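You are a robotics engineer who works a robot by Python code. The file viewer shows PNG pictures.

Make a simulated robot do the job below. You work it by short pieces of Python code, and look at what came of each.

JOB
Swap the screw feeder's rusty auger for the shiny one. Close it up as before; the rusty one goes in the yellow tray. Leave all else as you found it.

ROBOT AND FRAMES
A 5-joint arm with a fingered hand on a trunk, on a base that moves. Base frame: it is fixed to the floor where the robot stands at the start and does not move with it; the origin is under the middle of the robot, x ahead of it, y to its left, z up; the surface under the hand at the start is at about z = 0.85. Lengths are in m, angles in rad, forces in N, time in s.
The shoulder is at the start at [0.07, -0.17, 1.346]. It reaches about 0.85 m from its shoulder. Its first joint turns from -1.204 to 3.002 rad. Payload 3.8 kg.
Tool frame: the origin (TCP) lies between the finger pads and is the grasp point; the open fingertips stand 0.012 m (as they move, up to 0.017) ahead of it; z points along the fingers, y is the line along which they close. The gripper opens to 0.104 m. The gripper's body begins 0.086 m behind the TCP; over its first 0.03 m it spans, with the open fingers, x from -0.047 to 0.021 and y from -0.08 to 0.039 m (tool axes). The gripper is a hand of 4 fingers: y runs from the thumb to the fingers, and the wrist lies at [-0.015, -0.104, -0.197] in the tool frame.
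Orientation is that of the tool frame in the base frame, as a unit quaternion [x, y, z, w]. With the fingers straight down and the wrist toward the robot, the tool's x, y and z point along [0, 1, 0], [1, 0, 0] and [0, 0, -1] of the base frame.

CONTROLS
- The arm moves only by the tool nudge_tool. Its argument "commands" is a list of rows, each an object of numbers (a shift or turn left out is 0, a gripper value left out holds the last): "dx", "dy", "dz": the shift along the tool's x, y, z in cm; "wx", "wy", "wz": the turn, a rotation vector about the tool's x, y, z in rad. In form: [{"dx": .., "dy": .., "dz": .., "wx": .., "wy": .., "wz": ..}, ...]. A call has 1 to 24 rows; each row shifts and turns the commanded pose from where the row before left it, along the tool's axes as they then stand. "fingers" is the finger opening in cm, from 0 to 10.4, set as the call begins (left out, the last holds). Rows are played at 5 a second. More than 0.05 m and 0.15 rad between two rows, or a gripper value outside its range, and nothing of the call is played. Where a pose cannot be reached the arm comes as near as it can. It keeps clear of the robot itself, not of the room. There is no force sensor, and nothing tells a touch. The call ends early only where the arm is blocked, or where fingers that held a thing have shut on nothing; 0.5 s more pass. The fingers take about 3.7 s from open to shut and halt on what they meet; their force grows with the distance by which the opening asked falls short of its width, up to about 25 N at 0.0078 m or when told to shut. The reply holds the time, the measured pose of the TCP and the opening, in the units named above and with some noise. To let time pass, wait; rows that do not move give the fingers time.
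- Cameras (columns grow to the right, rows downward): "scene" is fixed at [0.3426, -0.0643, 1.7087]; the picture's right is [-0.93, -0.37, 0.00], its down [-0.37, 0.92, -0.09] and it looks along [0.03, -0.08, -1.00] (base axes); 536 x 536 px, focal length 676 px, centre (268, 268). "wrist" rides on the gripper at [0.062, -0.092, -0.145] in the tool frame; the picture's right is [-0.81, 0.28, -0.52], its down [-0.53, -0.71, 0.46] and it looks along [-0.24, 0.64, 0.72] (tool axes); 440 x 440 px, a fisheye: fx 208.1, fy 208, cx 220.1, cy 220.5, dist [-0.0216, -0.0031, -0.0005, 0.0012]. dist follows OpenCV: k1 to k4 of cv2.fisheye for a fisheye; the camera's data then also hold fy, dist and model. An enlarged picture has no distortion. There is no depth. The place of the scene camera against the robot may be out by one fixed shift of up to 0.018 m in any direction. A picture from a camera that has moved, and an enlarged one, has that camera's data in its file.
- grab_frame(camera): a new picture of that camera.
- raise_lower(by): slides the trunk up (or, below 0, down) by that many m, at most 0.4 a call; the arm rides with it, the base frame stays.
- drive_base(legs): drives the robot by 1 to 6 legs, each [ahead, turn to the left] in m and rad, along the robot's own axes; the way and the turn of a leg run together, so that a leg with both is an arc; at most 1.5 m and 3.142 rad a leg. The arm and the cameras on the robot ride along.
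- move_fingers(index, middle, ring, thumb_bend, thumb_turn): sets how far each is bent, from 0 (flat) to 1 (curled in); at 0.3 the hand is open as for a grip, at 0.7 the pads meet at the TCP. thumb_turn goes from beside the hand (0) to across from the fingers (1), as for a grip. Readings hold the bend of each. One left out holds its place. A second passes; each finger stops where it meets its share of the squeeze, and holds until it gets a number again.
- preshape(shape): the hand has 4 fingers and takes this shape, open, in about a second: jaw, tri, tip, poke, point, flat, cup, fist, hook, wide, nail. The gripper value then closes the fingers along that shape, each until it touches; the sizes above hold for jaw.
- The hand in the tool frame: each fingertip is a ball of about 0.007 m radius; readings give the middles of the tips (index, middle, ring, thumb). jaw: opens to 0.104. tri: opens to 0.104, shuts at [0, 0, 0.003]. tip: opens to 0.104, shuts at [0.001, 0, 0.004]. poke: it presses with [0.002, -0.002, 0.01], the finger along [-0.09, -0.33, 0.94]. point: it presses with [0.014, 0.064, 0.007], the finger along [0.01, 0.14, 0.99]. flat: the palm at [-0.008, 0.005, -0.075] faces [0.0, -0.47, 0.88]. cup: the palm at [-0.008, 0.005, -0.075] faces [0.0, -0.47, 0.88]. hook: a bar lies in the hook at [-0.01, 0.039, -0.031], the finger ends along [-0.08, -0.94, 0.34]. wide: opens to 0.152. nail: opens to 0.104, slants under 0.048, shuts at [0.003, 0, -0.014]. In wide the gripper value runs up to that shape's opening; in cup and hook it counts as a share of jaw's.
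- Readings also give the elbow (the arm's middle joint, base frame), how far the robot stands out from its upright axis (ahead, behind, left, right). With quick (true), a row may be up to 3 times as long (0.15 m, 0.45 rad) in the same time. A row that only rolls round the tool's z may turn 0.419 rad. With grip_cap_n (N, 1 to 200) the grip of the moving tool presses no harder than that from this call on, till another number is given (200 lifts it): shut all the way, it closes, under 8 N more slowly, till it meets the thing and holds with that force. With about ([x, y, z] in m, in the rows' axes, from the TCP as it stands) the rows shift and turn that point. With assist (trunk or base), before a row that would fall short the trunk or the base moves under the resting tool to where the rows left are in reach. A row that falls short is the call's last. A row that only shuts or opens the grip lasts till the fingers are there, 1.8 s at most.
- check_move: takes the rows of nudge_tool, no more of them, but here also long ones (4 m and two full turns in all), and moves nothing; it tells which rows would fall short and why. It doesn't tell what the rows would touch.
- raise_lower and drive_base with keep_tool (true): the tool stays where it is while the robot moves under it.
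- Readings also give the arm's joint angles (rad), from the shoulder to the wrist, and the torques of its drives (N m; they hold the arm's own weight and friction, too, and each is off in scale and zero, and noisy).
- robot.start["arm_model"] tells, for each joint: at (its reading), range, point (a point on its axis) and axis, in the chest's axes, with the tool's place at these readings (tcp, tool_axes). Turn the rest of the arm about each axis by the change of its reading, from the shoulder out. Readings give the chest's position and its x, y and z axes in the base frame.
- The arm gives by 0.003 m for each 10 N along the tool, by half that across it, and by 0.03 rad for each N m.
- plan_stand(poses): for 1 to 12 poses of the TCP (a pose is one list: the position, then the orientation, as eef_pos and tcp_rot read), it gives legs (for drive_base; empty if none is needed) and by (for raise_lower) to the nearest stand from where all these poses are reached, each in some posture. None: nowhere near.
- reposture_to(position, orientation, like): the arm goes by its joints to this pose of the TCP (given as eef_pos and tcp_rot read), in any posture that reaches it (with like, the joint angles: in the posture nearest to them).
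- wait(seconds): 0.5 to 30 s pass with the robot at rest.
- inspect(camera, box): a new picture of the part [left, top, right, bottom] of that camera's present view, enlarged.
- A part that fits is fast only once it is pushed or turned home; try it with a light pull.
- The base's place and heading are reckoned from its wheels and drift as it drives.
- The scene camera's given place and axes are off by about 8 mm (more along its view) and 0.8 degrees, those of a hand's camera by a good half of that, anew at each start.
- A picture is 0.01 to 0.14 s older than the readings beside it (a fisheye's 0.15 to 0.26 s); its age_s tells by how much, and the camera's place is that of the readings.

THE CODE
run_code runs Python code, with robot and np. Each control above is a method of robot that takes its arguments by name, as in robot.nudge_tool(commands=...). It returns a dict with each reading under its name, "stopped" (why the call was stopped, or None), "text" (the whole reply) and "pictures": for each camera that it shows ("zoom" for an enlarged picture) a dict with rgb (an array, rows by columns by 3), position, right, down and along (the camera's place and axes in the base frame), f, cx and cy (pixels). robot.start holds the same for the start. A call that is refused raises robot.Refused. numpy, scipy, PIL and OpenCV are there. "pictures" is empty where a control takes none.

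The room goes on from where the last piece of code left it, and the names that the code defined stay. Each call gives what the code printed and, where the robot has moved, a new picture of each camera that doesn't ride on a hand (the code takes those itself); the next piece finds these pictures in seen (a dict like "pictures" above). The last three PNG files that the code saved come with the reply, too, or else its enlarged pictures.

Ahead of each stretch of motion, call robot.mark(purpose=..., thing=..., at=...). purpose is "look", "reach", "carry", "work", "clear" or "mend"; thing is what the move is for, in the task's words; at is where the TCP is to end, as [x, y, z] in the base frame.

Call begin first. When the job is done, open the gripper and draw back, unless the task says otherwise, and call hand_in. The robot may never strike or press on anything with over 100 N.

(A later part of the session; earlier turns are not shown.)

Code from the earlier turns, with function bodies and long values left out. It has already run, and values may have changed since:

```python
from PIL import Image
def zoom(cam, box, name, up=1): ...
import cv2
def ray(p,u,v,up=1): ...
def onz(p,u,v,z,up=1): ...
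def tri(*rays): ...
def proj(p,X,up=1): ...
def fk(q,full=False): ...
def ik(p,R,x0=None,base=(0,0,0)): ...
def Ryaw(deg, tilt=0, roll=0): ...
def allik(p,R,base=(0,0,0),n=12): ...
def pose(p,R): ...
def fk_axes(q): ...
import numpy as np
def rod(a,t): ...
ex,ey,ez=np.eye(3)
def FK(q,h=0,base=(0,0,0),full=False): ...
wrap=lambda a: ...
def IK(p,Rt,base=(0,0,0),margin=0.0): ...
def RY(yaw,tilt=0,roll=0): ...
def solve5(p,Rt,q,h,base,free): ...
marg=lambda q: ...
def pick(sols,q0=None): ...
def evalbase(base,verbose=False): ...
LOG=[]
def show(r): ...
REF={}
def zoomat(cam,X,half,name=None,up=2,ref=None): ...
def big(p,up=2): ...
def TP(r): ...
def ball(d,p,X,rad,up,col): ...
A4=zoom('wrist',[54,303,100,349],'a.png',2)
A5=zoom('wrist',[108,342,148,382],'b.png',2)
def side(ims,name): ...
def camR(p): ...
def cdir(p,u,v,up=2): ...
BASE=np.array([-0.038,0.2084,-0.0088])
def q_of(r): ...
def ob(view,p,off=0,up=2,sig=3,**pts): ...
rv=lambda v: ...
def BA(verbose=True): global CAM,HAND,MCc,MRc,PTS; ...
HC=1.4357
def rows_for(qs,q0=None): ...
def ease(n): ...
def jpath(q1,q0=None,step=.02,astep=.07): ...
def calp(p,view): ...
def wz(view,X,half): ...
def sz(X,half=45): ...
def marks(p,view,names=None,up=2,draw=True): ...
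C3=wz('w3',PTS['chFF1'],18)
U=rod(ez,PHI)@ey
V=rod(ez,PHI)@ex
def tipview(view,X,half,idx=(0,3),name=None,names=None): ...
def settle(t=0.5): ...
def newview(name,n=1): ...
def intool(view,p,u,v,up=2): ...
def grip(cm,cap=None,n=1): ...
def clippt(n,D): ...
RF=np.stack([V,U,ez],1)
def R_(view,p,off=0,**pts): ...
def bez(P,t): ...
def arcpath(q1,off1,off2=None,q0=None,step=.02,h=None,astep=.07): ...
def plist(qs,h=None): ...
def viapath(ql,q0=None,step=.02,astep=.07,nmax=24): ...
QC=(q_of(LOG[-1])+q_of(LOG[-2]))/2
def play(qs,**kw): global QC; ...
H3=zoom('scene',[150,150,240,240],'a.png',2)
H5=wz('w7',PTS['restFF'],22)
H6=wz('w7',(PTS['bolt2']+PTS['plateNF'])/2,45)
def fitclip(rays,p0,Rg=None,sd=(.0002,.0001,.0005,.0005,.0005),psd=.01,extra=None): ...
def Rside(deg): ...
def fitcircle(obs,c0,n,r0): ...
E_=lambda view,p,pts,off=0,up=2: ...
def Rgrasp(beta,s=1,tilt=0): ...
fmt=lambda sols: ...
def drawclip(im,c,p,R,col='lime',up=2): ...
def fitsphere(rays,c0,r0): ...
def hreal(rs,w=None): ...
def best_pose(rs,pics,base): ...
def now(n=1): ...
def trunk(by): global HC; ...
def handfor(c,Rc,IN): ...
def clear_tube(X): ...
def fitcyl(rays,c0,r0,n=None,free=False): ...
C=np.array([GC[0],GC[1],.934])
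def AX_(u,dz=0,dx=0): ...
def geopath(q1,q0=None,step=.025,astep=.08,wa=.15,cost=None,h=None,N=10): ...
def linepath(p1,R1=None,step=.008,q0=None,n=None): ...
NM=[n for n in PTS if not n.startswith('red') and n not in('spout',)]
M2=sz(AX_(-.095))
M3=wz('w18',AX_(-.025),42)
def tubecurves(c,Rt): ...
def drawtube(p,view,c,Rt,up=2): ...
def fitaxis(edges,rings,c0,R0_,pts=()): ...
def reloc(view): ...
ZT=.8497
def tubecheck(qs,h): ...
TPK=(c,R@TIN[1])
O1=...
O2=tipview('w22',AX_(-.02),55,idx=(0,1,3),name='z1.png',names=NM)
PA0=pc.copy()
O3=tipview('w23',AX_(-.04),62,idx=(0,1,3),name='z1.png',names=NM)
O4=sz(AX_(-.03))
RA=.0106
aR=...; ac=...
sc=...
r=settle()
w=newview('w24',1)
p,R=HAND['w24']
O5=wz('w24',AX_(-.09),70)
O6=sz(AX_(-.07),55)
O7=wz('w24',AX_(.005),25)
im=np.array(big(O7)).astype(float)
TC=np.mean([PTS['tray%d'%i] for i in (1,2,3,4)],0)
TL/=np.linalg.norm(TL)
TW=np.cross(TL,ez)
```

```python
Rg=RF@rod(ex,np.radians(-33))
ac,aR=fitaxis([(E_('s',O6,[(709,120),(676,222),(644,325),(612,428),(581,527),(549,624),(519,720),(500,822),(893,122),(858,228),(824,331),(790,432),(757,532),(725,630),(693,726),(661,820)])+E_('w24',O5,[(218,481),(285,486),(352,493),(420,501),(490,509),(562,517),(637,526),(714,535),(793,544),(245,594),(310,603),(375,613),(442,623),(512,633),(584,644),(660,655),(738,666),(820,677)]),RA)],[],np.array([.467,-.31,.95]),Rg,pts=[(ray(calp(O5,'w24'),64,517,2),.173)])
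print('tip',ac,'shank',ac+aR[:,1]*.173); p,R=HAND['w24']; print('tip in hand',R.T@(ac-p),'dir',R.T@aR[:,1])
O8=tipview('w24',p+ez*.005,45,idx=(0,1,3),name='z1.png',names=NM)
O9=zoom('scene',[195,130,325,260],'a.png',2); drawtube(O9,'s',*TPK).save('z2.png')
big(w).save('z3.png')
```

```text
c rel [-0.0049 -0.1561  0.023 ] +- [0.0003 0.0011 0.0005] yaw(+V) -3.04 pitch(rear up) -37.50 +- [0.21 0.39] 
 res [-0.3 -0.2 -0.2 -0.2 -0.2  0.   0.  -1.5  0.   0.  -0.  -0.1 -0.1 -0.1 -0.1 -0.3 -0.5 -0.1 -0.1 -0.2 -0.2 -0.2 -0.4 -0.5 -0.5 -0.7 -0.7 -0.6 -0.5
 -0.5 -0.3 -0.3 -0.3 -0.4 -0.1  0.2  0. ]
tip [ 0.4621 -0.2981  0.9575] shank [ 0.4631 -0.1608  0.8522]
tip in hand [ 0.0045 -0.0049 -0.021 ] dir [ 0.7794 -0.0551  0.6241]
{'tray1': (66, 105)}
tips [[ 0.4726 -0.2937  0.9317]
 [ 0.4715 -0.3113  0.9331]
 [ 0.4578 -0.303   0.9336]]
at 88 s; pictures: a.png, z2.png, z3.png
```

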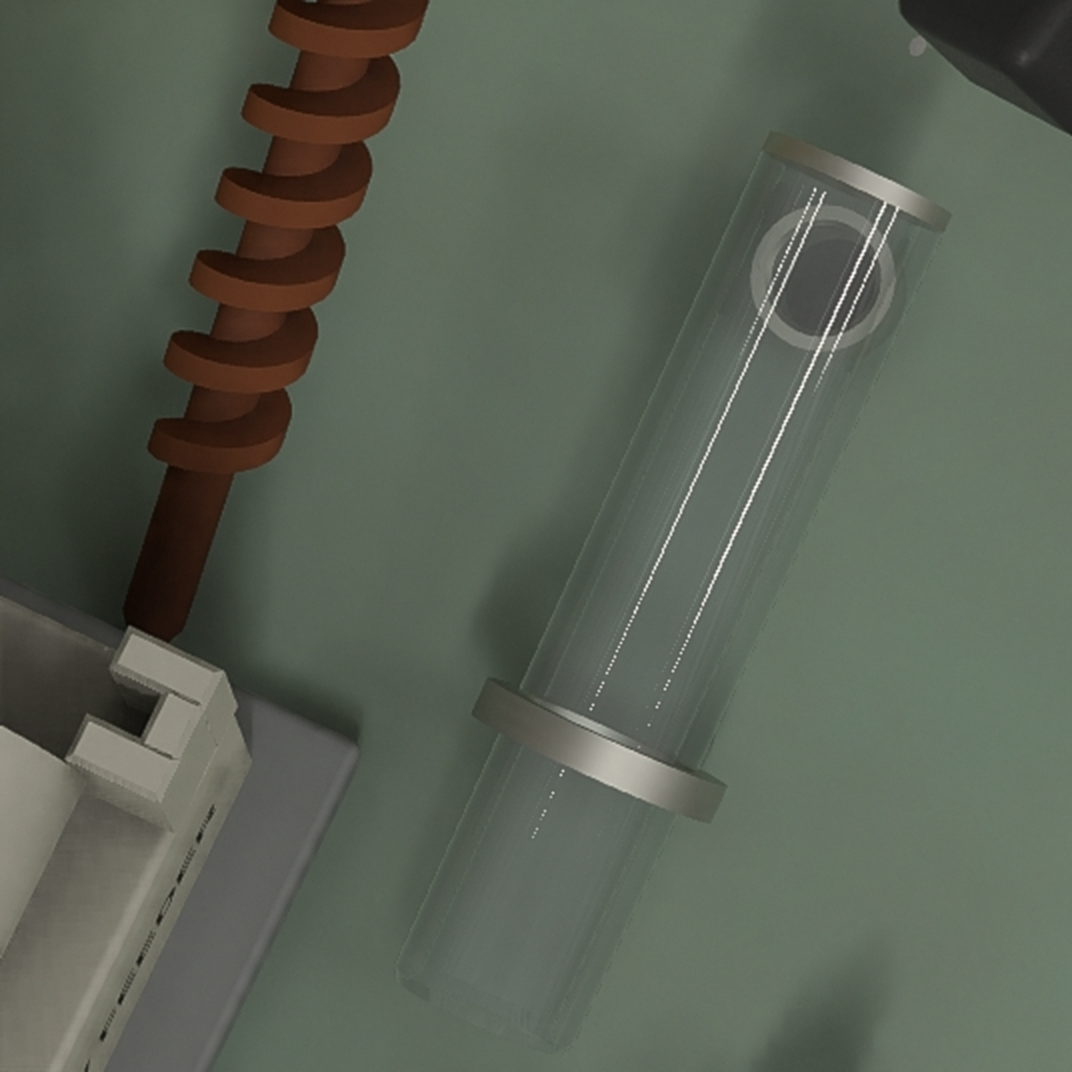

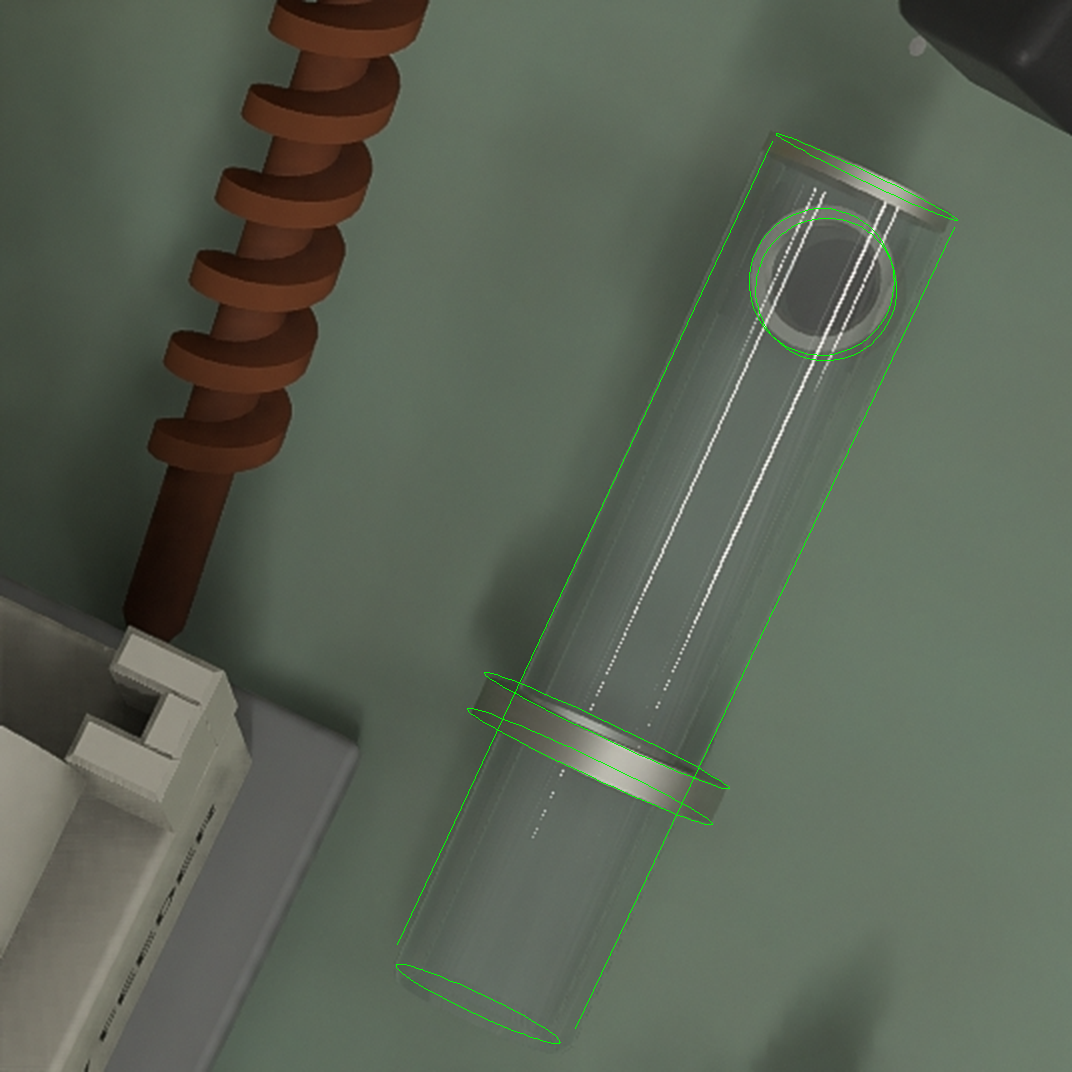

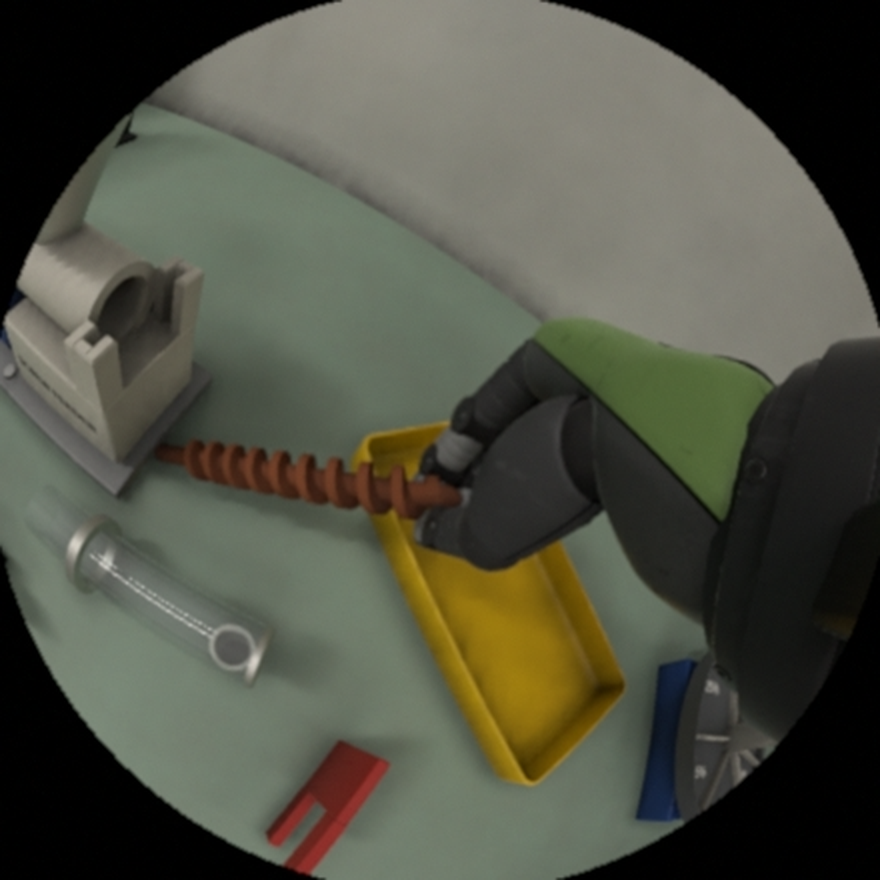

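View /workdir/runs/start0/z1.png

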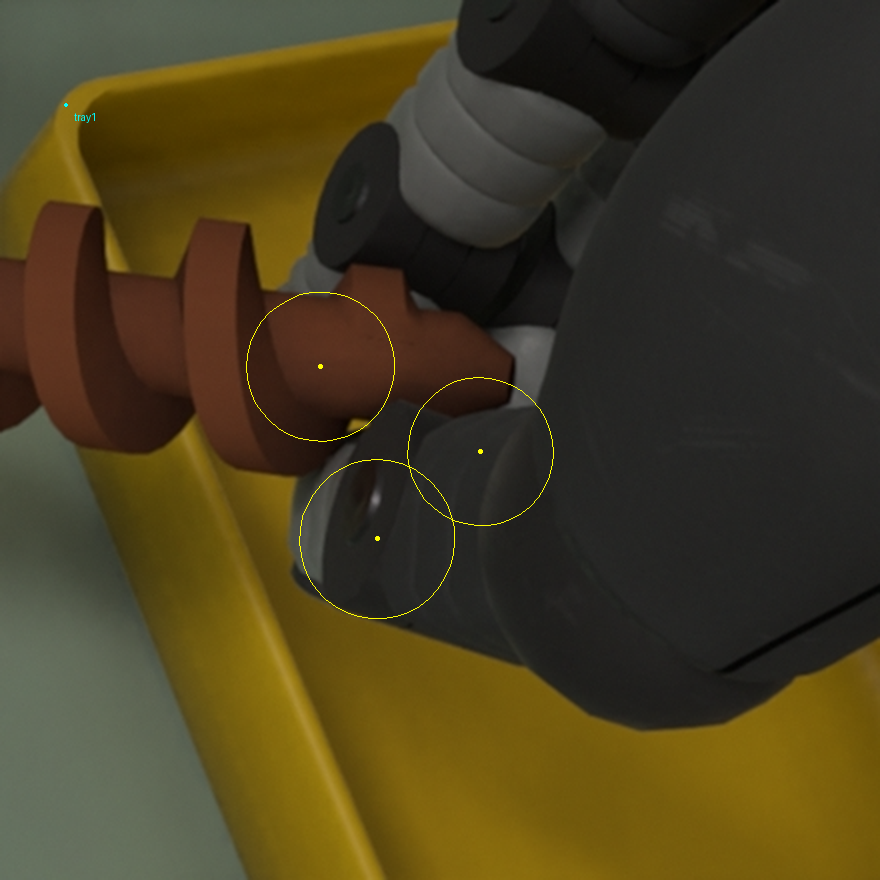

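```python
ed=E_('s',O6,[(709,120),(676,222),(644,325),(612,428),(581,527),(549,624),(519,720),(893,122),(858,228),(824,331),(790,432),(757,532),(725,630),(693,726),(661,820)])+E_('w24',O5,[(218,481),(285,486),(352,493),(420,501),(490,509),(562,517),(637,526),(714,535),(793,544),(245,594),(310,603),(375,613),(442,623),(512,633),(584,644),(660,655),(738,666),(820,677)])+E_('w24',O8,[(75,203),(225,220),(135,453),(290,475)])
ac,aR=fitaxis([(ed,.0104)],[],ac,aR,pts=[(ray(calp(O5,'w24'),64,517,2),.173)]*2+[(ray(calp(O8,'w24'),513,380,2),0)]*3)
SK=ac+aR[:,1]*.173; p,R=HAND['w24']; print('tip',ac,'shank',SK,'tip in hand',R.T@(ac-p))
for n,t in dict(index=(.009,.005,.005),mid=(-.009,.005,.003),thumb=(-.001,-.0094,.0027),IP=(0,-.021,-.013),DIP=(.009,.017,-.005)).items():
    d=p+R@t-ac; s_=d@aR[:,1]; print(n,round(s_,4),round(np.linalg.norm(d-s_*aR[:,1]),4))
NT=-TW if TW[1]<0 else TW
def handballs(g=0):
    y=g/2
    return [((.009,.006+y,.004),.0075),((-.009,.006+y,.004),.0075),((0,-.009-y,.003),.008),((0,-.021-y*.8,-.014),.011),((.009,.018+y*.9,-.006),.010),((-.009,.019+y*.9,-.006),.010),((.009,.031+y*.55,-.028),.011),((-.009,.034+y*.55,-.028),.011),((-.025,.008,-.025),.011),((0,-.017-y*.7,-.048),.018)]
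def traygap(p,R,g=0):
    o=[]
    for t,rad in handballs(g):
        X=p+R@t; o.append(np.hypot(abs((X-PTS['tray1'])@NT-.0015),max(0,X[2]-.882))-.002-rad)
    return min(o)
def lowest(p,R,g=0): return min((p+R@t)[2]-rad for t,rad in handballs(g))-ZT
for hd in (-100,-103):
  for yaw,tilt,roll in ((0,0,0),(0,-10,-8),(0,-20,-8),(-8,-20,-8),(-8,-10,-8),(0,-28,-10)):
    g=SK+.154*np.array([np.cos(np.radians(hd)),np.sin(np.radians(hd)),0]); g[2]=.865; Rr=RY(yaw,tilt,roll)
    print(hd,(yaw,tilt,roll),g,'tray',round(traygap(g,Rr),4),'open16',round(traygap(g,Rr,.018),4),'low',round(lowest(g,Rr),4),round(lowest(g,Rr,.018),4),fmt([a for a in IK(g,Rr,BASE) if a[0][0]<.6]))
```

```text
c rel [-0.0044 -0.1585  0.0237] +- [0.0002 0.0002 0.0003] yaw(+V) -3.43 pitch(rear up) -36.75 +- [0.12 0.16] 
 res [-0.2 -0.   0.   0.   0.1  0.4  0.4  0.4  0.3  0.2  0.1  0.  -0.  -0.1 -0.3 -0.6 -0.1 -0.  -0.1 -0.1 -0.1 -0.1 -0.2 -0.2 -0.4 -0.4 -0.3 -0.2 -0.2
 -0.1 -0.1 -0.1 -0.3 -0.1 -0.1 -0.2 -0.2  0.   0.5  0.2  0.   0.5  0.2 -0.1  0.  -0.1 -0.1  0.  -0.1 -0.1  0.  -0.1]
tip [ 0.4625 -0.3005  0.9582] shank [ 0.4625 -0.1618  0.8547] tip in hand [ 0.0021 -0.0044 -0.0218]
index 0.0213 0.02
mid 0.0059 0.0281
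thumb 0.0129 0.0217
IP 0.0047 0.0183
DIP 0.0144 0.024
-100 (0, 0, 0) [ 0.4358 -0.3135  0.865 ] tray -0.0071 open16 -0.011 low 0.0038 0.0038 [([-0.94, 1.96, 1.51, 0.03, 2.01], 1.225)]
-100 (0, -10, -8) [ 0.4358 -0.3135  0.865 ] tray -0.0054 open16 -0.0112 low 0.0028 0.0012 [([-0.78, 1.78, 1.69, -0.27, 1.73], 1.214)]
-100 (0, -20, -8) [ 0.4358 -0.3135  0.865 ] tray -0.0039 open16 -0.0094 low 0.0014 -0.0016 [([-0.55, 1.43, 1.71, -0.29, 1.37], 1.219)]
-100 (-8, -20, -8) [ 0.4358 -0.3135  0.865 ] tray -0.0043 open16 -0.0106 low 0.0014 -0.0016 [([-0.56, 1.47, 1.79, -0.49, 1.49], 1.207)]
-100 (-8, -10, -8) [ 0.4358 -0.3135  0.865 ] tray -0.006 open16 -0.0114 low 0.0028 0.0012 [([-0.84, 1.85, 1.73, -0.42, 1.91], 1.216)]
-100 (0, -28, -10) [ 0.4358 -0.3135  0.865 ] tray -0.0021 open16 -0.0068 low 0.0005 -0.0038 [([-0.29, 0.91, 1.45, -0.11, 0.82], 1.313)]
-103 (0, 0, 0) [ 0.4279 -0.3119  0.865 ] tray -0.002 open16 -0.0064 low 0.0038 0.0038 [([-0.94, 1.94, 1.52, 0.01, 1.98], 1.232)]
-103 (0, -10, -8) [ 0.4279 -0.3119  0.865 ] tray 0.0012 open16 -0.0046 low 0.0028 0.0012 [([-0.78, 1.74, 1.7, -0.28, 1.7], 1.221)]
-103 (0, -20, -8) [ 0.4279 -0.3119  0.865 ] tray 0.0027 open16 -0.0028 low 0.0014 -0.0016 [([-0.54, 1.38, 1.7, -0.29, 1.32], 1.233)]
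-103 (-8, -20, -8) [ 0.4279 -0.3119  0.865 ] tray 0.0023 open16 -0.004 low 0.0014 -0.0016 [([-0.54, 1.4, 1.79, -0.49, 1.41], 1.222)]
-103 (-8, -10, -8) [ 0.4279 -0.3119  0.865 ] tray 0.0006 open16 -0.006 low 0.0028 0.0012 [([-0.83, 1.82, 1.75, -0.44, 1.87], 1.222)]
-103 (0, -28, -10) [ 0.4279 -0.3119  0.865 ] tray 0.0045 open16 -0.0005 low 0.0005 -0.0038 [([-0.26, 0.84, 1.37, -0.05, 0.75], 1.341)]
at 88 s; pictures: none, as the robot has not moved
```

```python
robot.mark(purpose='mend',thing='rusty auger, lowered onto the bench for a new grip',at=[0.436,-0.298,0.866])
r=trunk(-.028); r=settle(); print(r['fingertips']); w=newview('w25',1); p,R=HAND['w25']
P1=wz('w25',p+U*.05-ez*.02,80); marks(P1,'w25',NM).save('z1.png')
P2=tipview('w25',p+ez*.005,40,idx=(0,1,3),name='z2.png',names=NM)
```

```text
stopped: None | t 89.2 pos [0.4682, -0.3029, 0.9079] rot [0.729, 0.684, 0.013, -0.001] gap 0.0001
  q [-0.916, 2.044, 0.0, 1.482, 0.0, 0.07, 2.1] tau [15.93, 8.7, -0.12, -1.92, 0.0, -0.17, 0.03] chest [-0.037, 0.2094, 1.2393] odo [-0.038, 0.2086, -0.009]
  cmd [ 0.4659 -0.3017  0.9069] now [ 0.467  -0.3029  0.9081] dq [ 0.0041 -0.0017 -0.0053  0.0064  0.0029] h 1.24 [-0.692, 0.248]
stopped: None | t 89.7 pos [0.4681, -0.3031, 0.9076] rot [0.729, 0.684, 0.013, -0.001] gap 0.0001
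  q [-0.916, 2.044, 0.0, 1.484, 0.0, 0.068, 2.098] tau [15.69, 8.79, -0.01, -2.23, 0.0, -0.03, 0.09] chest [-0.0368, 0.2092, 1.2393] odo [-0.038, 0.2086, -0.009]
[[0.0092, 0.0015, 0.0042], [-0.009, 0.0032, 0.0036], [-0.0251, -0.0037, -0.0657], [-0.0006, -0.0042, 0.0001]]
w25 [ 0.4669 -0.3025  0.9082] cam [ 0.4695 -0.3021  0.909 ] rot err deg [-1.0042  1.1469  0.0891]
{'rtip': (324, 129), 'tray1': (661, 284)}
{}
tips [[ 0.469  -0.2933  0.9042]
 [ 0.4696 -0.3116  0.9045]
 [ 0.4627 -0.3028  0.908 ]]
at 90 s; pictures: scene, z1.png, z2.png
```

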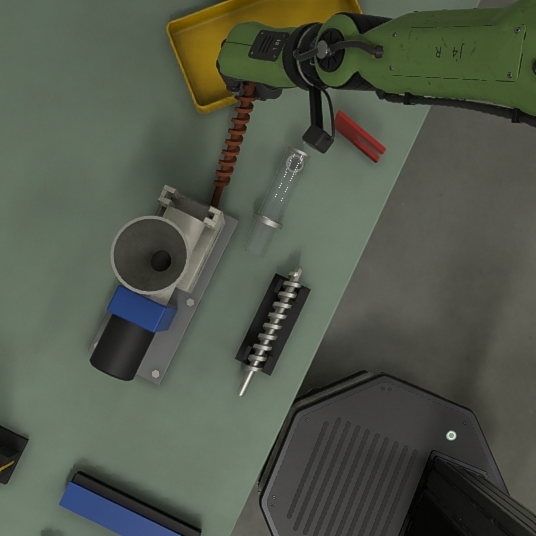

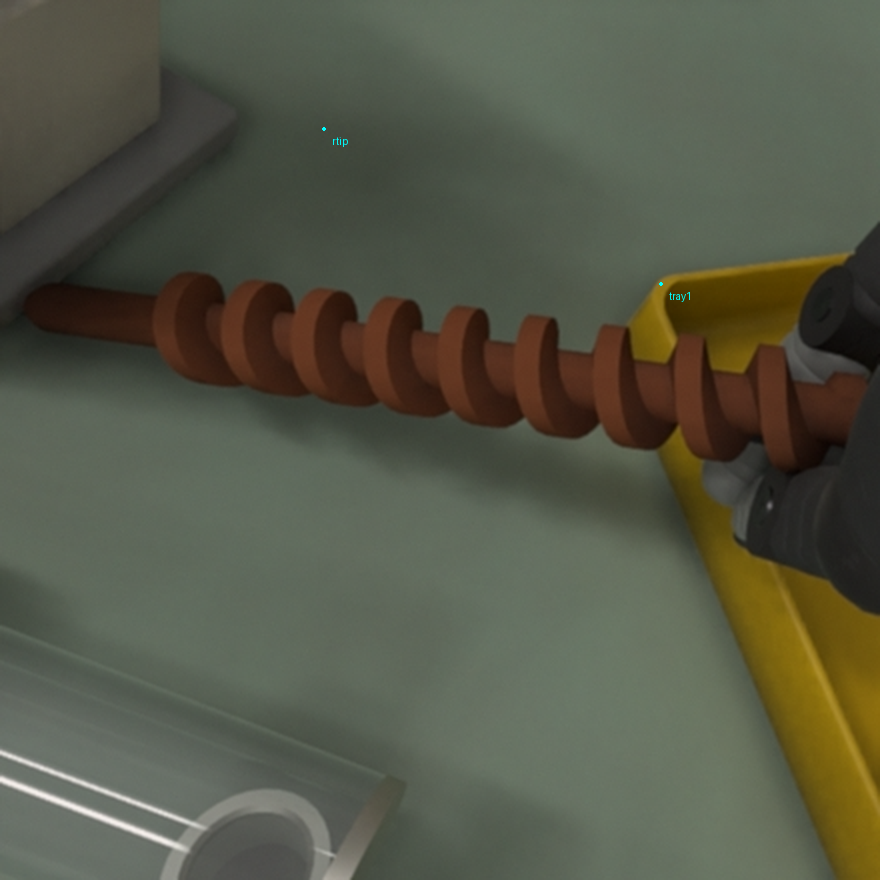

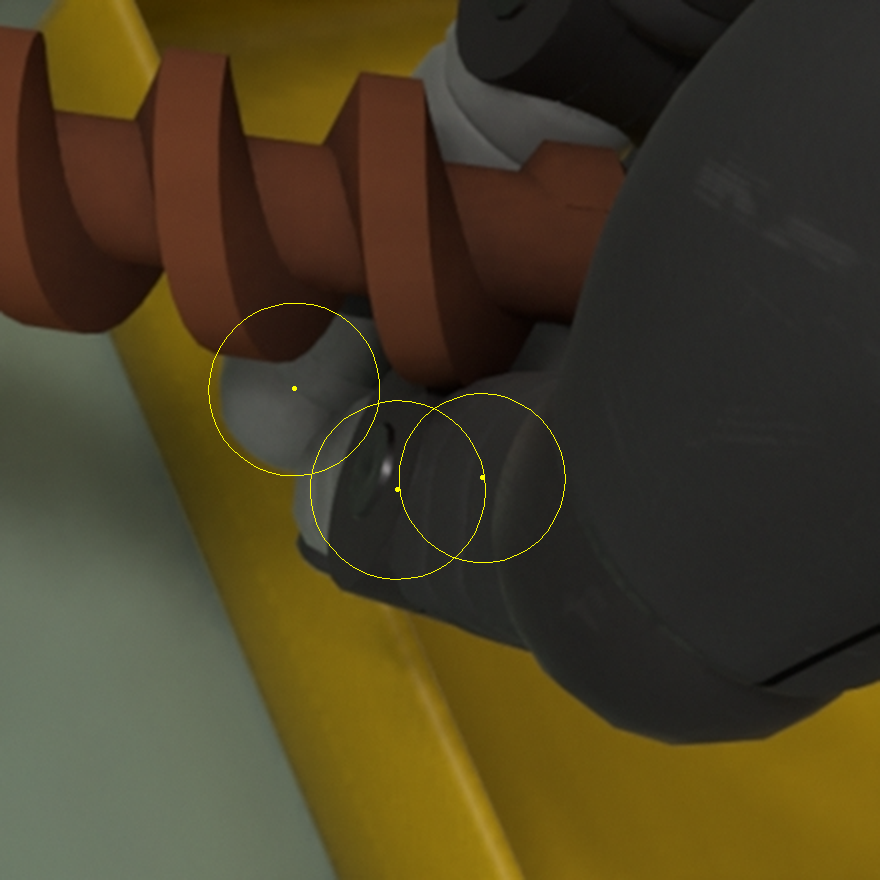

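```python
def rustyedges(p,view,c,Ra,u0=.02,u1=.138,mask=None,up=1):
    """silhouette points of the flight crests by colour"""
    im=p['rgb'].astype(float); m=((im[...,0]-im[...,1])/(im[...,0]+im[...,1]+10)>.2)&((im[...,1]-im[...,2])<.45*(im[...,0]-im[...,2]))&(im[...,1]>.3*im[...,0]) if mask is None else mask
    m=cv2.morphologyEx(m.astype('uint8'),cv2.MORPH_OPEN,np.ones((3,3),'uint8'))>0
    cc=calp(p,view); vv,uu=np.nonzero(m); D=np.outer((uu+.5-cc['cx'])/cc['f'],cc['right'])+np.outer((vv+.5-cc['cy'])/cc['f'],cc['down'])+cc['along']; D/=np.linalg.norm(D,axis=1)[:,None]
    a=Ra[:,1]; o=cc['position']; M=np.cross(a,D); n=np.linalg.norm(M,axis=1); lat=(M@(o-c))/n; b=D@a; w0=o-c; s_=(w0@a-b*(D@w0))/(1-b*b)
    out=[]
    for lo in np.arange(u0,u1-.013,.014):
        k=np.nonzero((s_>lo)&(s_<lo+.014)&(abs(lat)<.022))[0]
        if len(k)>50: out+=[(o,D[k[np.argmax(lat[k])]]),(o,D[k[np.argmin(lat[k])]])]
    return out
P3=sz(AX_(-.08,-.03),60)
Rg=rod(ez,np.radians(3.4))@RF@rod(ex,np.radians(-30)); c0=SK-Rg[:,1]*.173
ac,aR=fitaxis([(rustyedges(P3,'s',c0,Rg,.05)+rustyedges(P1,'w25',c0,Rg,.025),.0104)],[],c0,Rg,pts=[(ray(calp(P1,'w25'),28,305,2),.173)]*2)
SK=ac+aR[:,1]*.173; print('tip',ac,'shank',SK,'tip in hand',R.T@(ac-p))
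for n,t in dict(index=(.009,.0015,.004),mid=(-.009,.003,.003),thumb=(-.001,-.005,.001),IP=(0,-.019,-.013),DIP=(.009,.015,-.005),ringPIP=(-.025,.008,-.025),ringDIP=(-.025,-.008,-.047)).items():
    d=p+R@t-ac; s_=d@aR[:,1]; print(n,round(s_,4),round(np.linalg.norm(d-s_*aR[:,1]),4))
```

```text
c rel [-0.0015 -0.1613  0.0117] +- [0.0005 0.0012 0.0004] yaw(+V) -4.35 pitch(rear up) -33.70 +- [0.29 0.44] 
 res [-0.3 -0.4 -0.2 -0.4 -0.1 -0.4 -0.2 -0.4 -0.2 -0.4 -0.2 -0.4 -0.4 -0.4 -0.5 -0.1 -0.5 -0.3 -0.5 -0.3 -0.5 -0.3 -0.5 -0.3 -0.5 -0.3 -0.6 -0.4 -0.
  0.1  0.  -0.   0.1  0. ]
tip [ 0.4651 -0.3034  0.9462] shank [ 0.4629 -0.1595  0.8503] tip in hand [-0.0002 -0.001  -0.0381]
index 0.0314 0.0296
mid 0.0159 0.039
thumb 0.0219 0.0326
IP 0.0158 0.0265
DIP 0.0252 0.0283
ringPIP -0.0135 0.0261
ringDIP -0.0248 0.0112
at 90 s; pictures: 259_zoom.png
```

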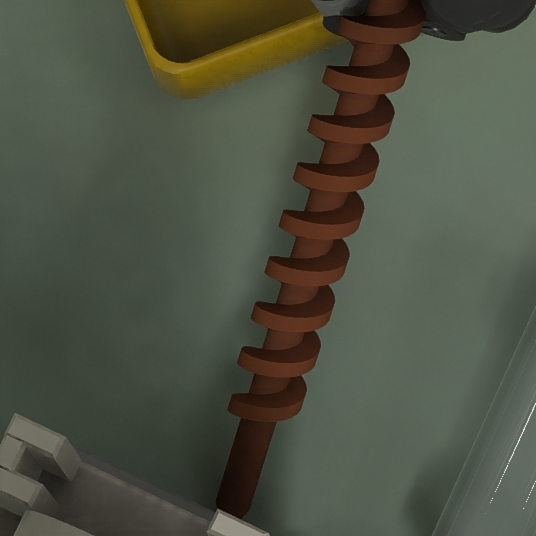

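```python
r=settle(1.0); print(r['fingertips'],r['bend']); w=newview('w26',1); p,R=HAND['w26']
P4=wz('w26',p+U*.01+ez*.025,70); im=np.array(big(P4)).astype(float); Image.fromarray((255*(im/255)**.6).astype('uint8')).save('z1.png')
P5=sz(p+U*.02+ez*.02); im=np.array(big(P5)).astype(float); Image.fromarray((255*(im/255)**.6).astype('uint8')).save('z2.png')
```

```text
stopped: None | t 90.7 pos [0.4681, -0.3033, 0.9075] rot [0.729, 0.684, 0.013, -0.001] gap 0.0001
  q [-0.916, 2.044, 0.0, 1.484, 0.0, 0.068, 2.098] tau [16.17, 9.0, 0.22, -2.16, -0.03, -0.09, 0.08] chest [-0.0367, 0.2091, 1.2393] odo [-0.038, 0.2086, -0.009]
[[0.0092, 0.0015, 0.0042], [-0.009, 0.0032, 0.0036], [-0.0251, -0.0037, -0.0657], [-0.0006, -0.0042, 0.0001]] [0.71, 0.71, 1.0, 0.71, 1.0]
w26 [ 0.4669 -0.3025  0.9081] cam [ 0.4695 -0.3022  0.9089] rot err deg [-1.0042  1.1469  0.0891]
at 91 s; pictures: scene, z1.png, z2.png
```

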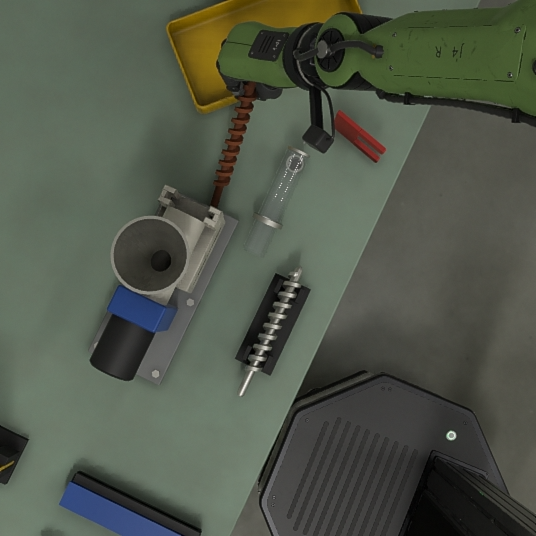

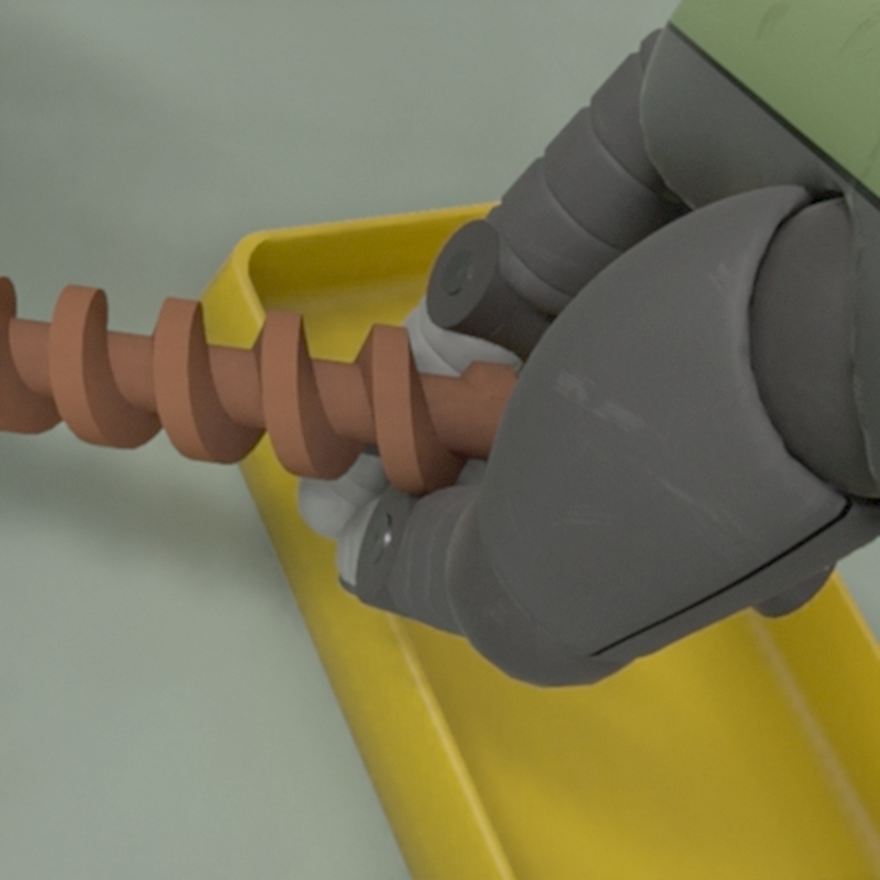

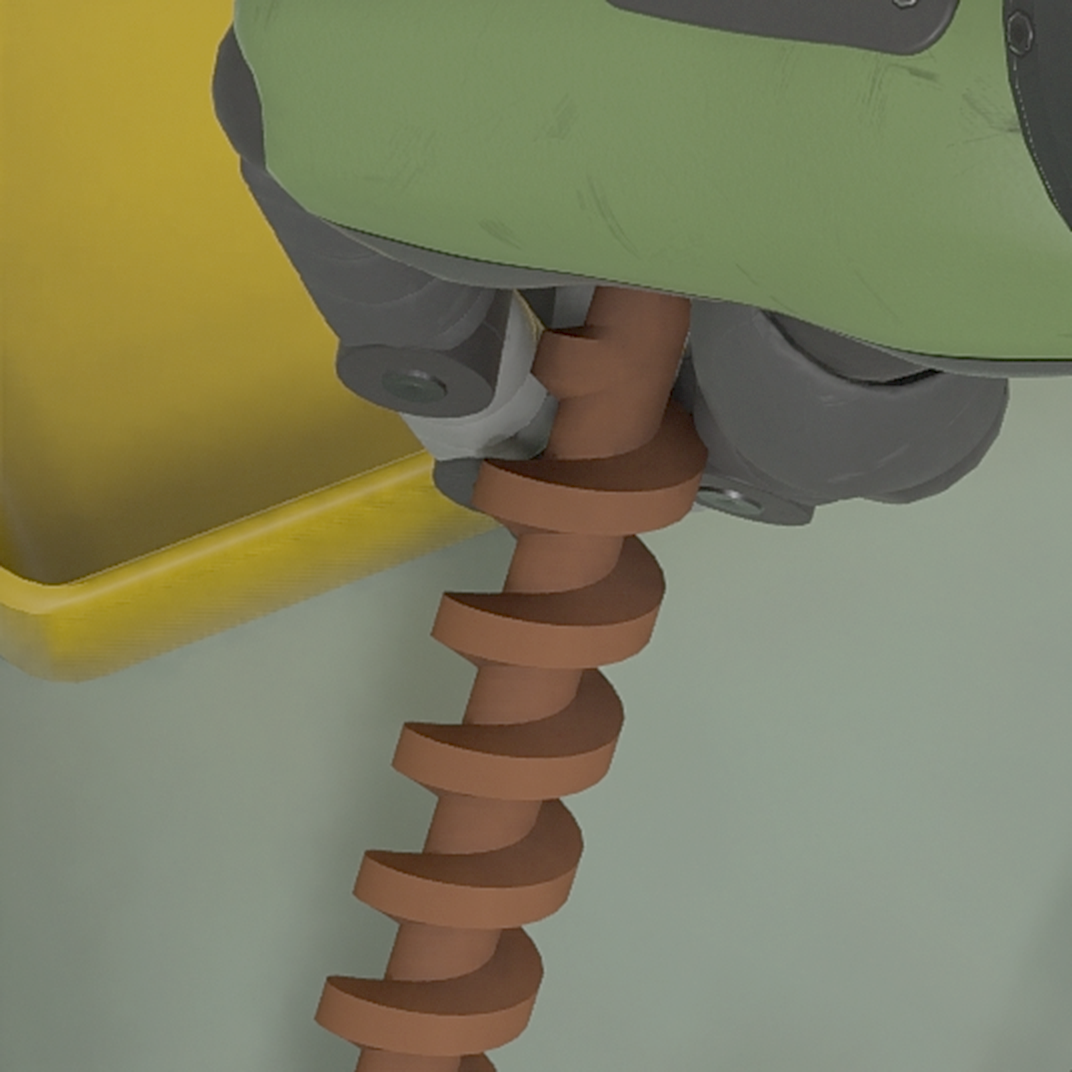

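```python
r=grip(.6,10); r=settle(); print(r['fingertips']); w=newview('w27',1); p,R=HAND['w27']
P6=wz('w27',p+U*.05-ez*.02,80); big(P6).save('z1.png')
P7=sz(AX_(-.09,-.03),65); big(P7).save('z2.png')
Rg=rod(ez,np.radians(4))@RF@rod(ex,np.radians(-28)); SK=np.array([.4627,-.1615,.854]); c0=SK-Rg[:,1]*.173
ac,aR=fitaxis([(rustyedges(P7,'s',c0,Rg,.04)+rustyedges(P6,'w27',c0,Rg,.04),.0101)],[],c0,Rg)
ac=ac+aR[:,1]*((SK-ac)@aR[:,1]-.173); print('tip',ac,'shank',ac+aR[:,1]*.173,'tip in hand',R.T@(ac-p))
g=SK+.141*np.array([np.cos(np.radians(-101.5)),np.sin(np.radians(-101.5)),0]); g[2]=.8655; Rr=RY(-4,-8,-8)
q,h=pick(IK(g,Rr,BASE),QC); print(g,h-HC,traygap(g,Rr,.006),traygap(g,Rr,.022))
qs=jpath(q,step=.005,astep=.03)
for a in qs:
    p,R=FK(a,HC,BASE); print(p,round(traygap(p,R,.006),4),round(np.linalg.norm(p-SK),4))
```

```text
stopped: None | t 92.2 pos [0.4682, -0.3035, 0.9074] rot [0.729, 0.684, 0.013, -0.001] gap 0.0084
  q [-0.916, 2.044, 0.0, 1.484, 0.0, 0.068, 2.098] tau [15.72, 9.56, 0.03, -2.37, -0.04, -0.12, 0.1] chest [-0.0367, 0.2092, 1.2393] odo [-0.038, 0.2086, -0.009]
  tips [[0.0097, 0.0089, 0.0042], [-0.0092, 0.0064, 0.0031], [-0.0251, -0.0037, -0.0657], [-0.0006, -0.0087, 0.0012]] bend [0.68, 0.7, 1.0, 0.66, 1.0]
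stopped: None | t 92.7 pos [0.4682, -0.3035, 0.9074] rot [0.729, 0.684, 0.013, -0.001] gap 0.0062
  q [-0.916, 2.044, 0.0, 1.484, 0.0, 0.068, 2.098] tau [16.46, 9.17, -0.1, -2.32, -0.02, -0.07, 0.07] chest [-0.0367, 0.2091, 1.2393] odo [-0.038, 0.2086, -0.009]
[[0.0086, 0.0103, 0.0035], [-0.0098, 0.0063, 0.0023], [-0.0249, -0.0059, -0.0614], [-0.0001, -0.0092, 0.0021]]
w27 [ 0.4669 -0.3025  0.9081] cam [ 0.4696 -0.3021  0.9088] rot err deg [-1.0042  1.1469  0.0891]
c rel [ 0.0035 -0.1736 -0.0033] +- [0.0005 0.009  0.0046] yaw(+V) -5.92 pitch(rear up) -26.94 +- [0.21 0.48] 
 res [-0.   0.   0.  -0.   0.   0.   0.1  0.   0.1 -0.1  0.  -0.1 -0.   0.  -0.1 -0.1 -0.1 -0.1 -0.2 -0.1 -0.1 -0.1 -0.1 -0.1 -0.1 -0.2 -0.2 -0.1]
tip [ 0.4694 -0.3161  0.9313] shank [ 0.4628 -0.162   0.8529] tip in hand [-0.013   0.0037 -0.0234]
[ 0.4346 -0.2997  0.8655] -0.01949203612722572 0.002745920752340111 -0.0027898944933415406
[ 0.4638 -0.3021  0.9046] 0.0093 0.1494
[ 0.4605 -0.3025  0.9012] 0.0065 0.1487
[ 0.4563 -0.3027  0.8973] 0.004 0.1478
[ 0.4514 -0.3026  0.8935] 0.0032 0.1469
[ 0.4463 -0.302   0.8903] 0.0047 0.1461
[ 0.4414 -0.3012  0.8877] 0.0055 0.1453
[ 0.4373 -0.3003  0.886 ] 0.0065 0.1447
[ 0.4346 -0.2997  0.885 ] 0.0077 0.1444
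at 93 s; pictures: scene, z1.png, z2.png
```

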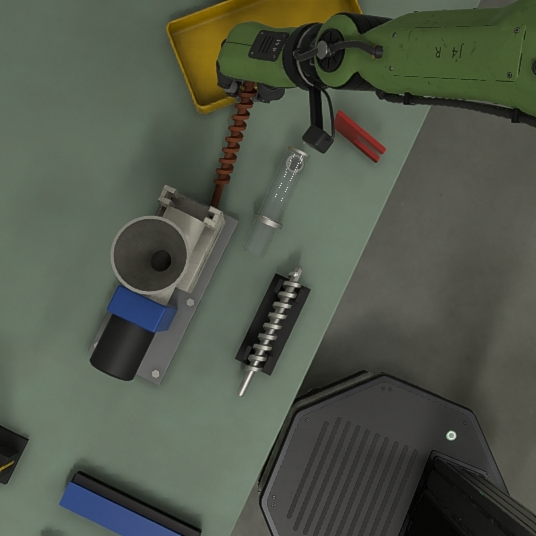

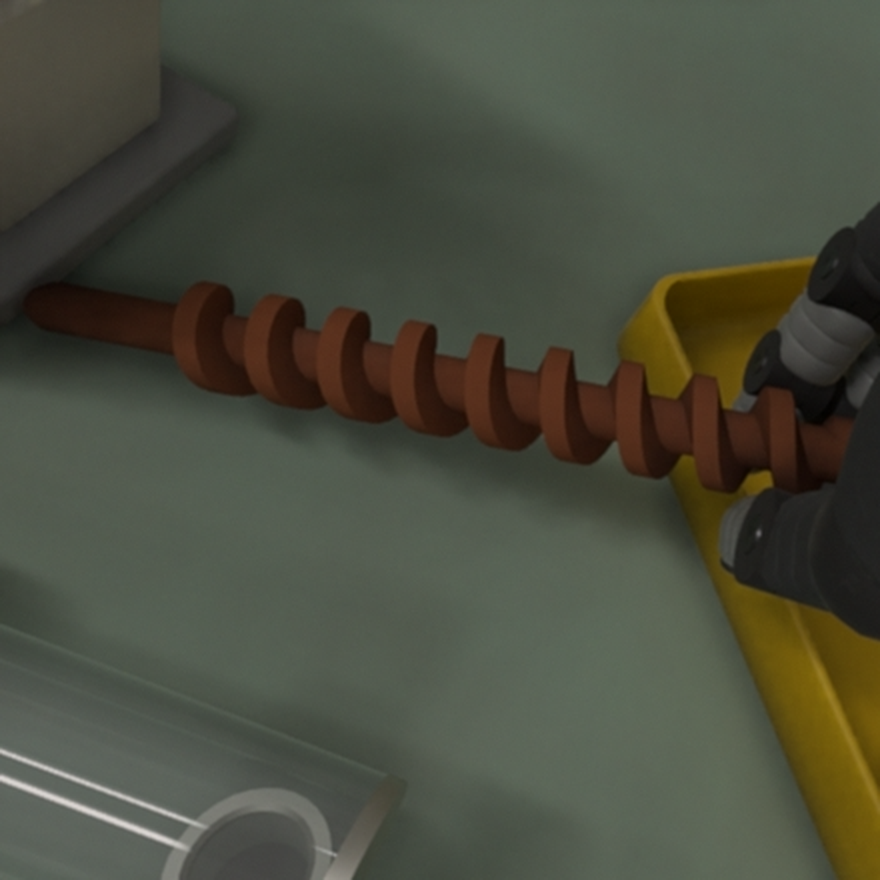

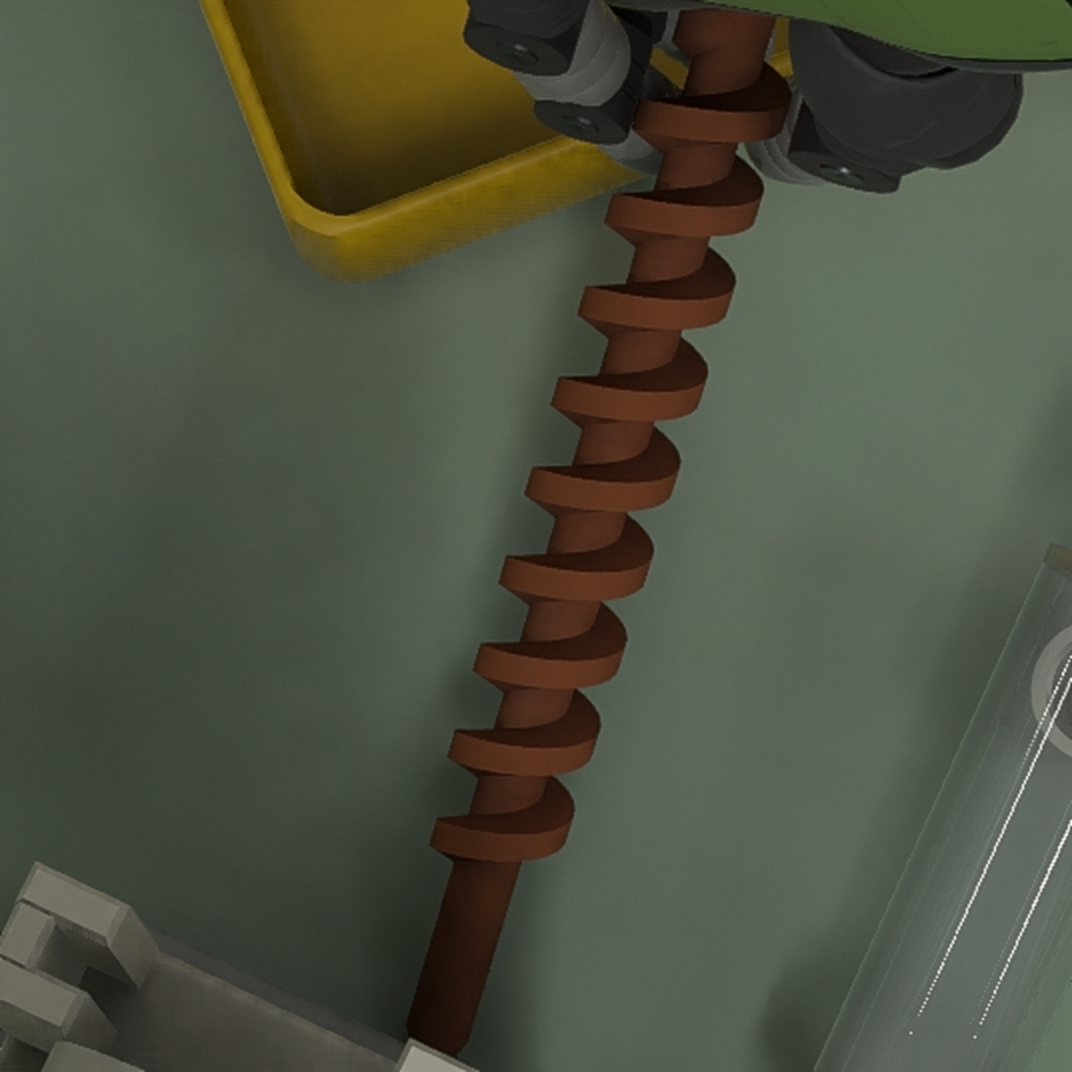

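```python
g=SK+.141*np.array([np.cos(np.radians(-102.3)),np.sin(np.radians(-102.3)),0]); g[2]=.8655
q,h=pick(IK(g,Rr,BASE),QC)
r=play(jpath(q,step=.005,astep=.03))
r=trunk(g[2]-now()[0][2]); r=settle(); print(r['fingertips']); w=newview('w28',1); p,R=HAND['w28']
Q1=wz('w28',p+U*.045,85); big(Q1).save('z1.png')
Q2=sz(AX_(-.10,-.06,-.02),65); marks(Q2,'s',NM).save('z2.png')
Rg=rod(ez,np.radians(-8))@RF@rod(ex,np.radians(-10)); c0=SK-Rg[:,1]*.173
ac,aR=fitaxis([(rustyedges(Q2,'s',c0,Rg,.05)+rustyedges(Q1,'w28',c0,Rg,.05),.0101)],[],c0,Rg)
ac=ac+aR[:,1]*((SK-ac)@aR[:,1]-.173); print('tip',ac,'shank',ac+aR[:,1]*.173,'tip in hand',R.T@(ac-p), 'tray',traygap(p,R,.006),lowest(p,R,.02),(ac-PTS['tray1'])@NT)
```

```text
stopped: None | t 95.0 pos [0.4346, -0.3014, 0.8829] rot [0.75, 0.653, -0.006, 0.099] gap 0.0031
  q [-0.853, 1.869, 0.0, 1.737, 0.0, -0.372, 1.874] tau [13.86, 9.71, -0.05, -0.68, -0.01, -0.07, 0.07] chest [-0.0367, 0.2091, 1.2393] odo [-0.038, 0.2086, -0.009]
  cmd [ 0.4327 -0.2993  0.8837] fk [ 0.434  -0.301   0.8849] dq [ 0.0023  0.0005 -0.0065  0.0069 -0.0031] 
  tips [[0.0086, 0.0103, 0.0035], [-0.009, 0.0069, 0.0039], [-0.0251, -0.007, -0.0558], [-0.0005, -0.0119, 0.003]] bend [0.67, 0.7, 0.96, 0.68, 1.0]
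stopped: None | t 96.0 pos [0.4357, -0.302, 0.8657] rot [0.75, 0.653, -0.006, 0.099] gap 0.0029
  q [-0.855, 1.873, 0.0, 1.735, 0.0, -0.368, 1.88] tau [12.61, 9.28, 0.08, -0.68, -0.03, -0.1, 0.08] chest [-0.0372, 0.2088, 1.2215] odo [-0.038, 0.2086, -0.009]
  cmd [ 0.4327 -0.2993  0.8656] now [ 0.4345 -0.3007  0.8661] dq [ 0.0003  0.0045 -0.0085  0.0109  0.0029] h 1.222 [-0.674, 0.266]
stopped: None | t 96.5 pos [0.4355, -0.3021, 0.8654] rot [0.75, 0.653, -0.006, 0.099] gap 0.0029
  q [-0.855, 1.873, 0.0, 1.735, 0.0, -0.368, 1.878] tau [12.91, 9.43, 0.01, -0.81, 0.02, -0.08, 0.1] chest [-0.0372, 0.2085, 1.2215] odo [-0.038, 0.2086, -0.009]
[[0.0086, 0.0103, 0.0035], [-0.009, 0.0069, 0.0039], [-0.0251, -0.007, -0.0558], [-0.0005, -0.0119, 0.003]]
w28 [ 0.4345 -0.3007  0.8659] cam [ 0.4373 -0.2995  0.8659] rot err deg [-7.7148 -8.2816  4.3005]
{'postNFi': (254, 999), 'postNFo': (348, 1042), 'rtip': (280, 626), 'tray1': (166, 185)}
c rel [-0.0382 -0.1885 -0.0521] +- [0.0021 0.0097 0.0018] yaw(+V) 8.72 pitch(rear up) -9.23 +- [0.26 0.45] 
 res [-0.1 -0.   0.1  0.   0.1  0.   0.1  0.   0.1  0.1  0.1  0.  -0.4 -0.2 -0.3 -0.3 -0.4 -0.2 -0.3 -0.3 -0.2 -0.3 -0.2 -0.2]
tip [ 0.4269 -0.3284  0.8824] shank [ 0.4629 -0.1614  0.8546] tip in hand [-0.0304 -0.0017 -0.0127] tray 0.00208529549436021 0.0026164550041528623 0.021717510858541556
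at 96 s; pictures: scene, z1.png, z2.png
```

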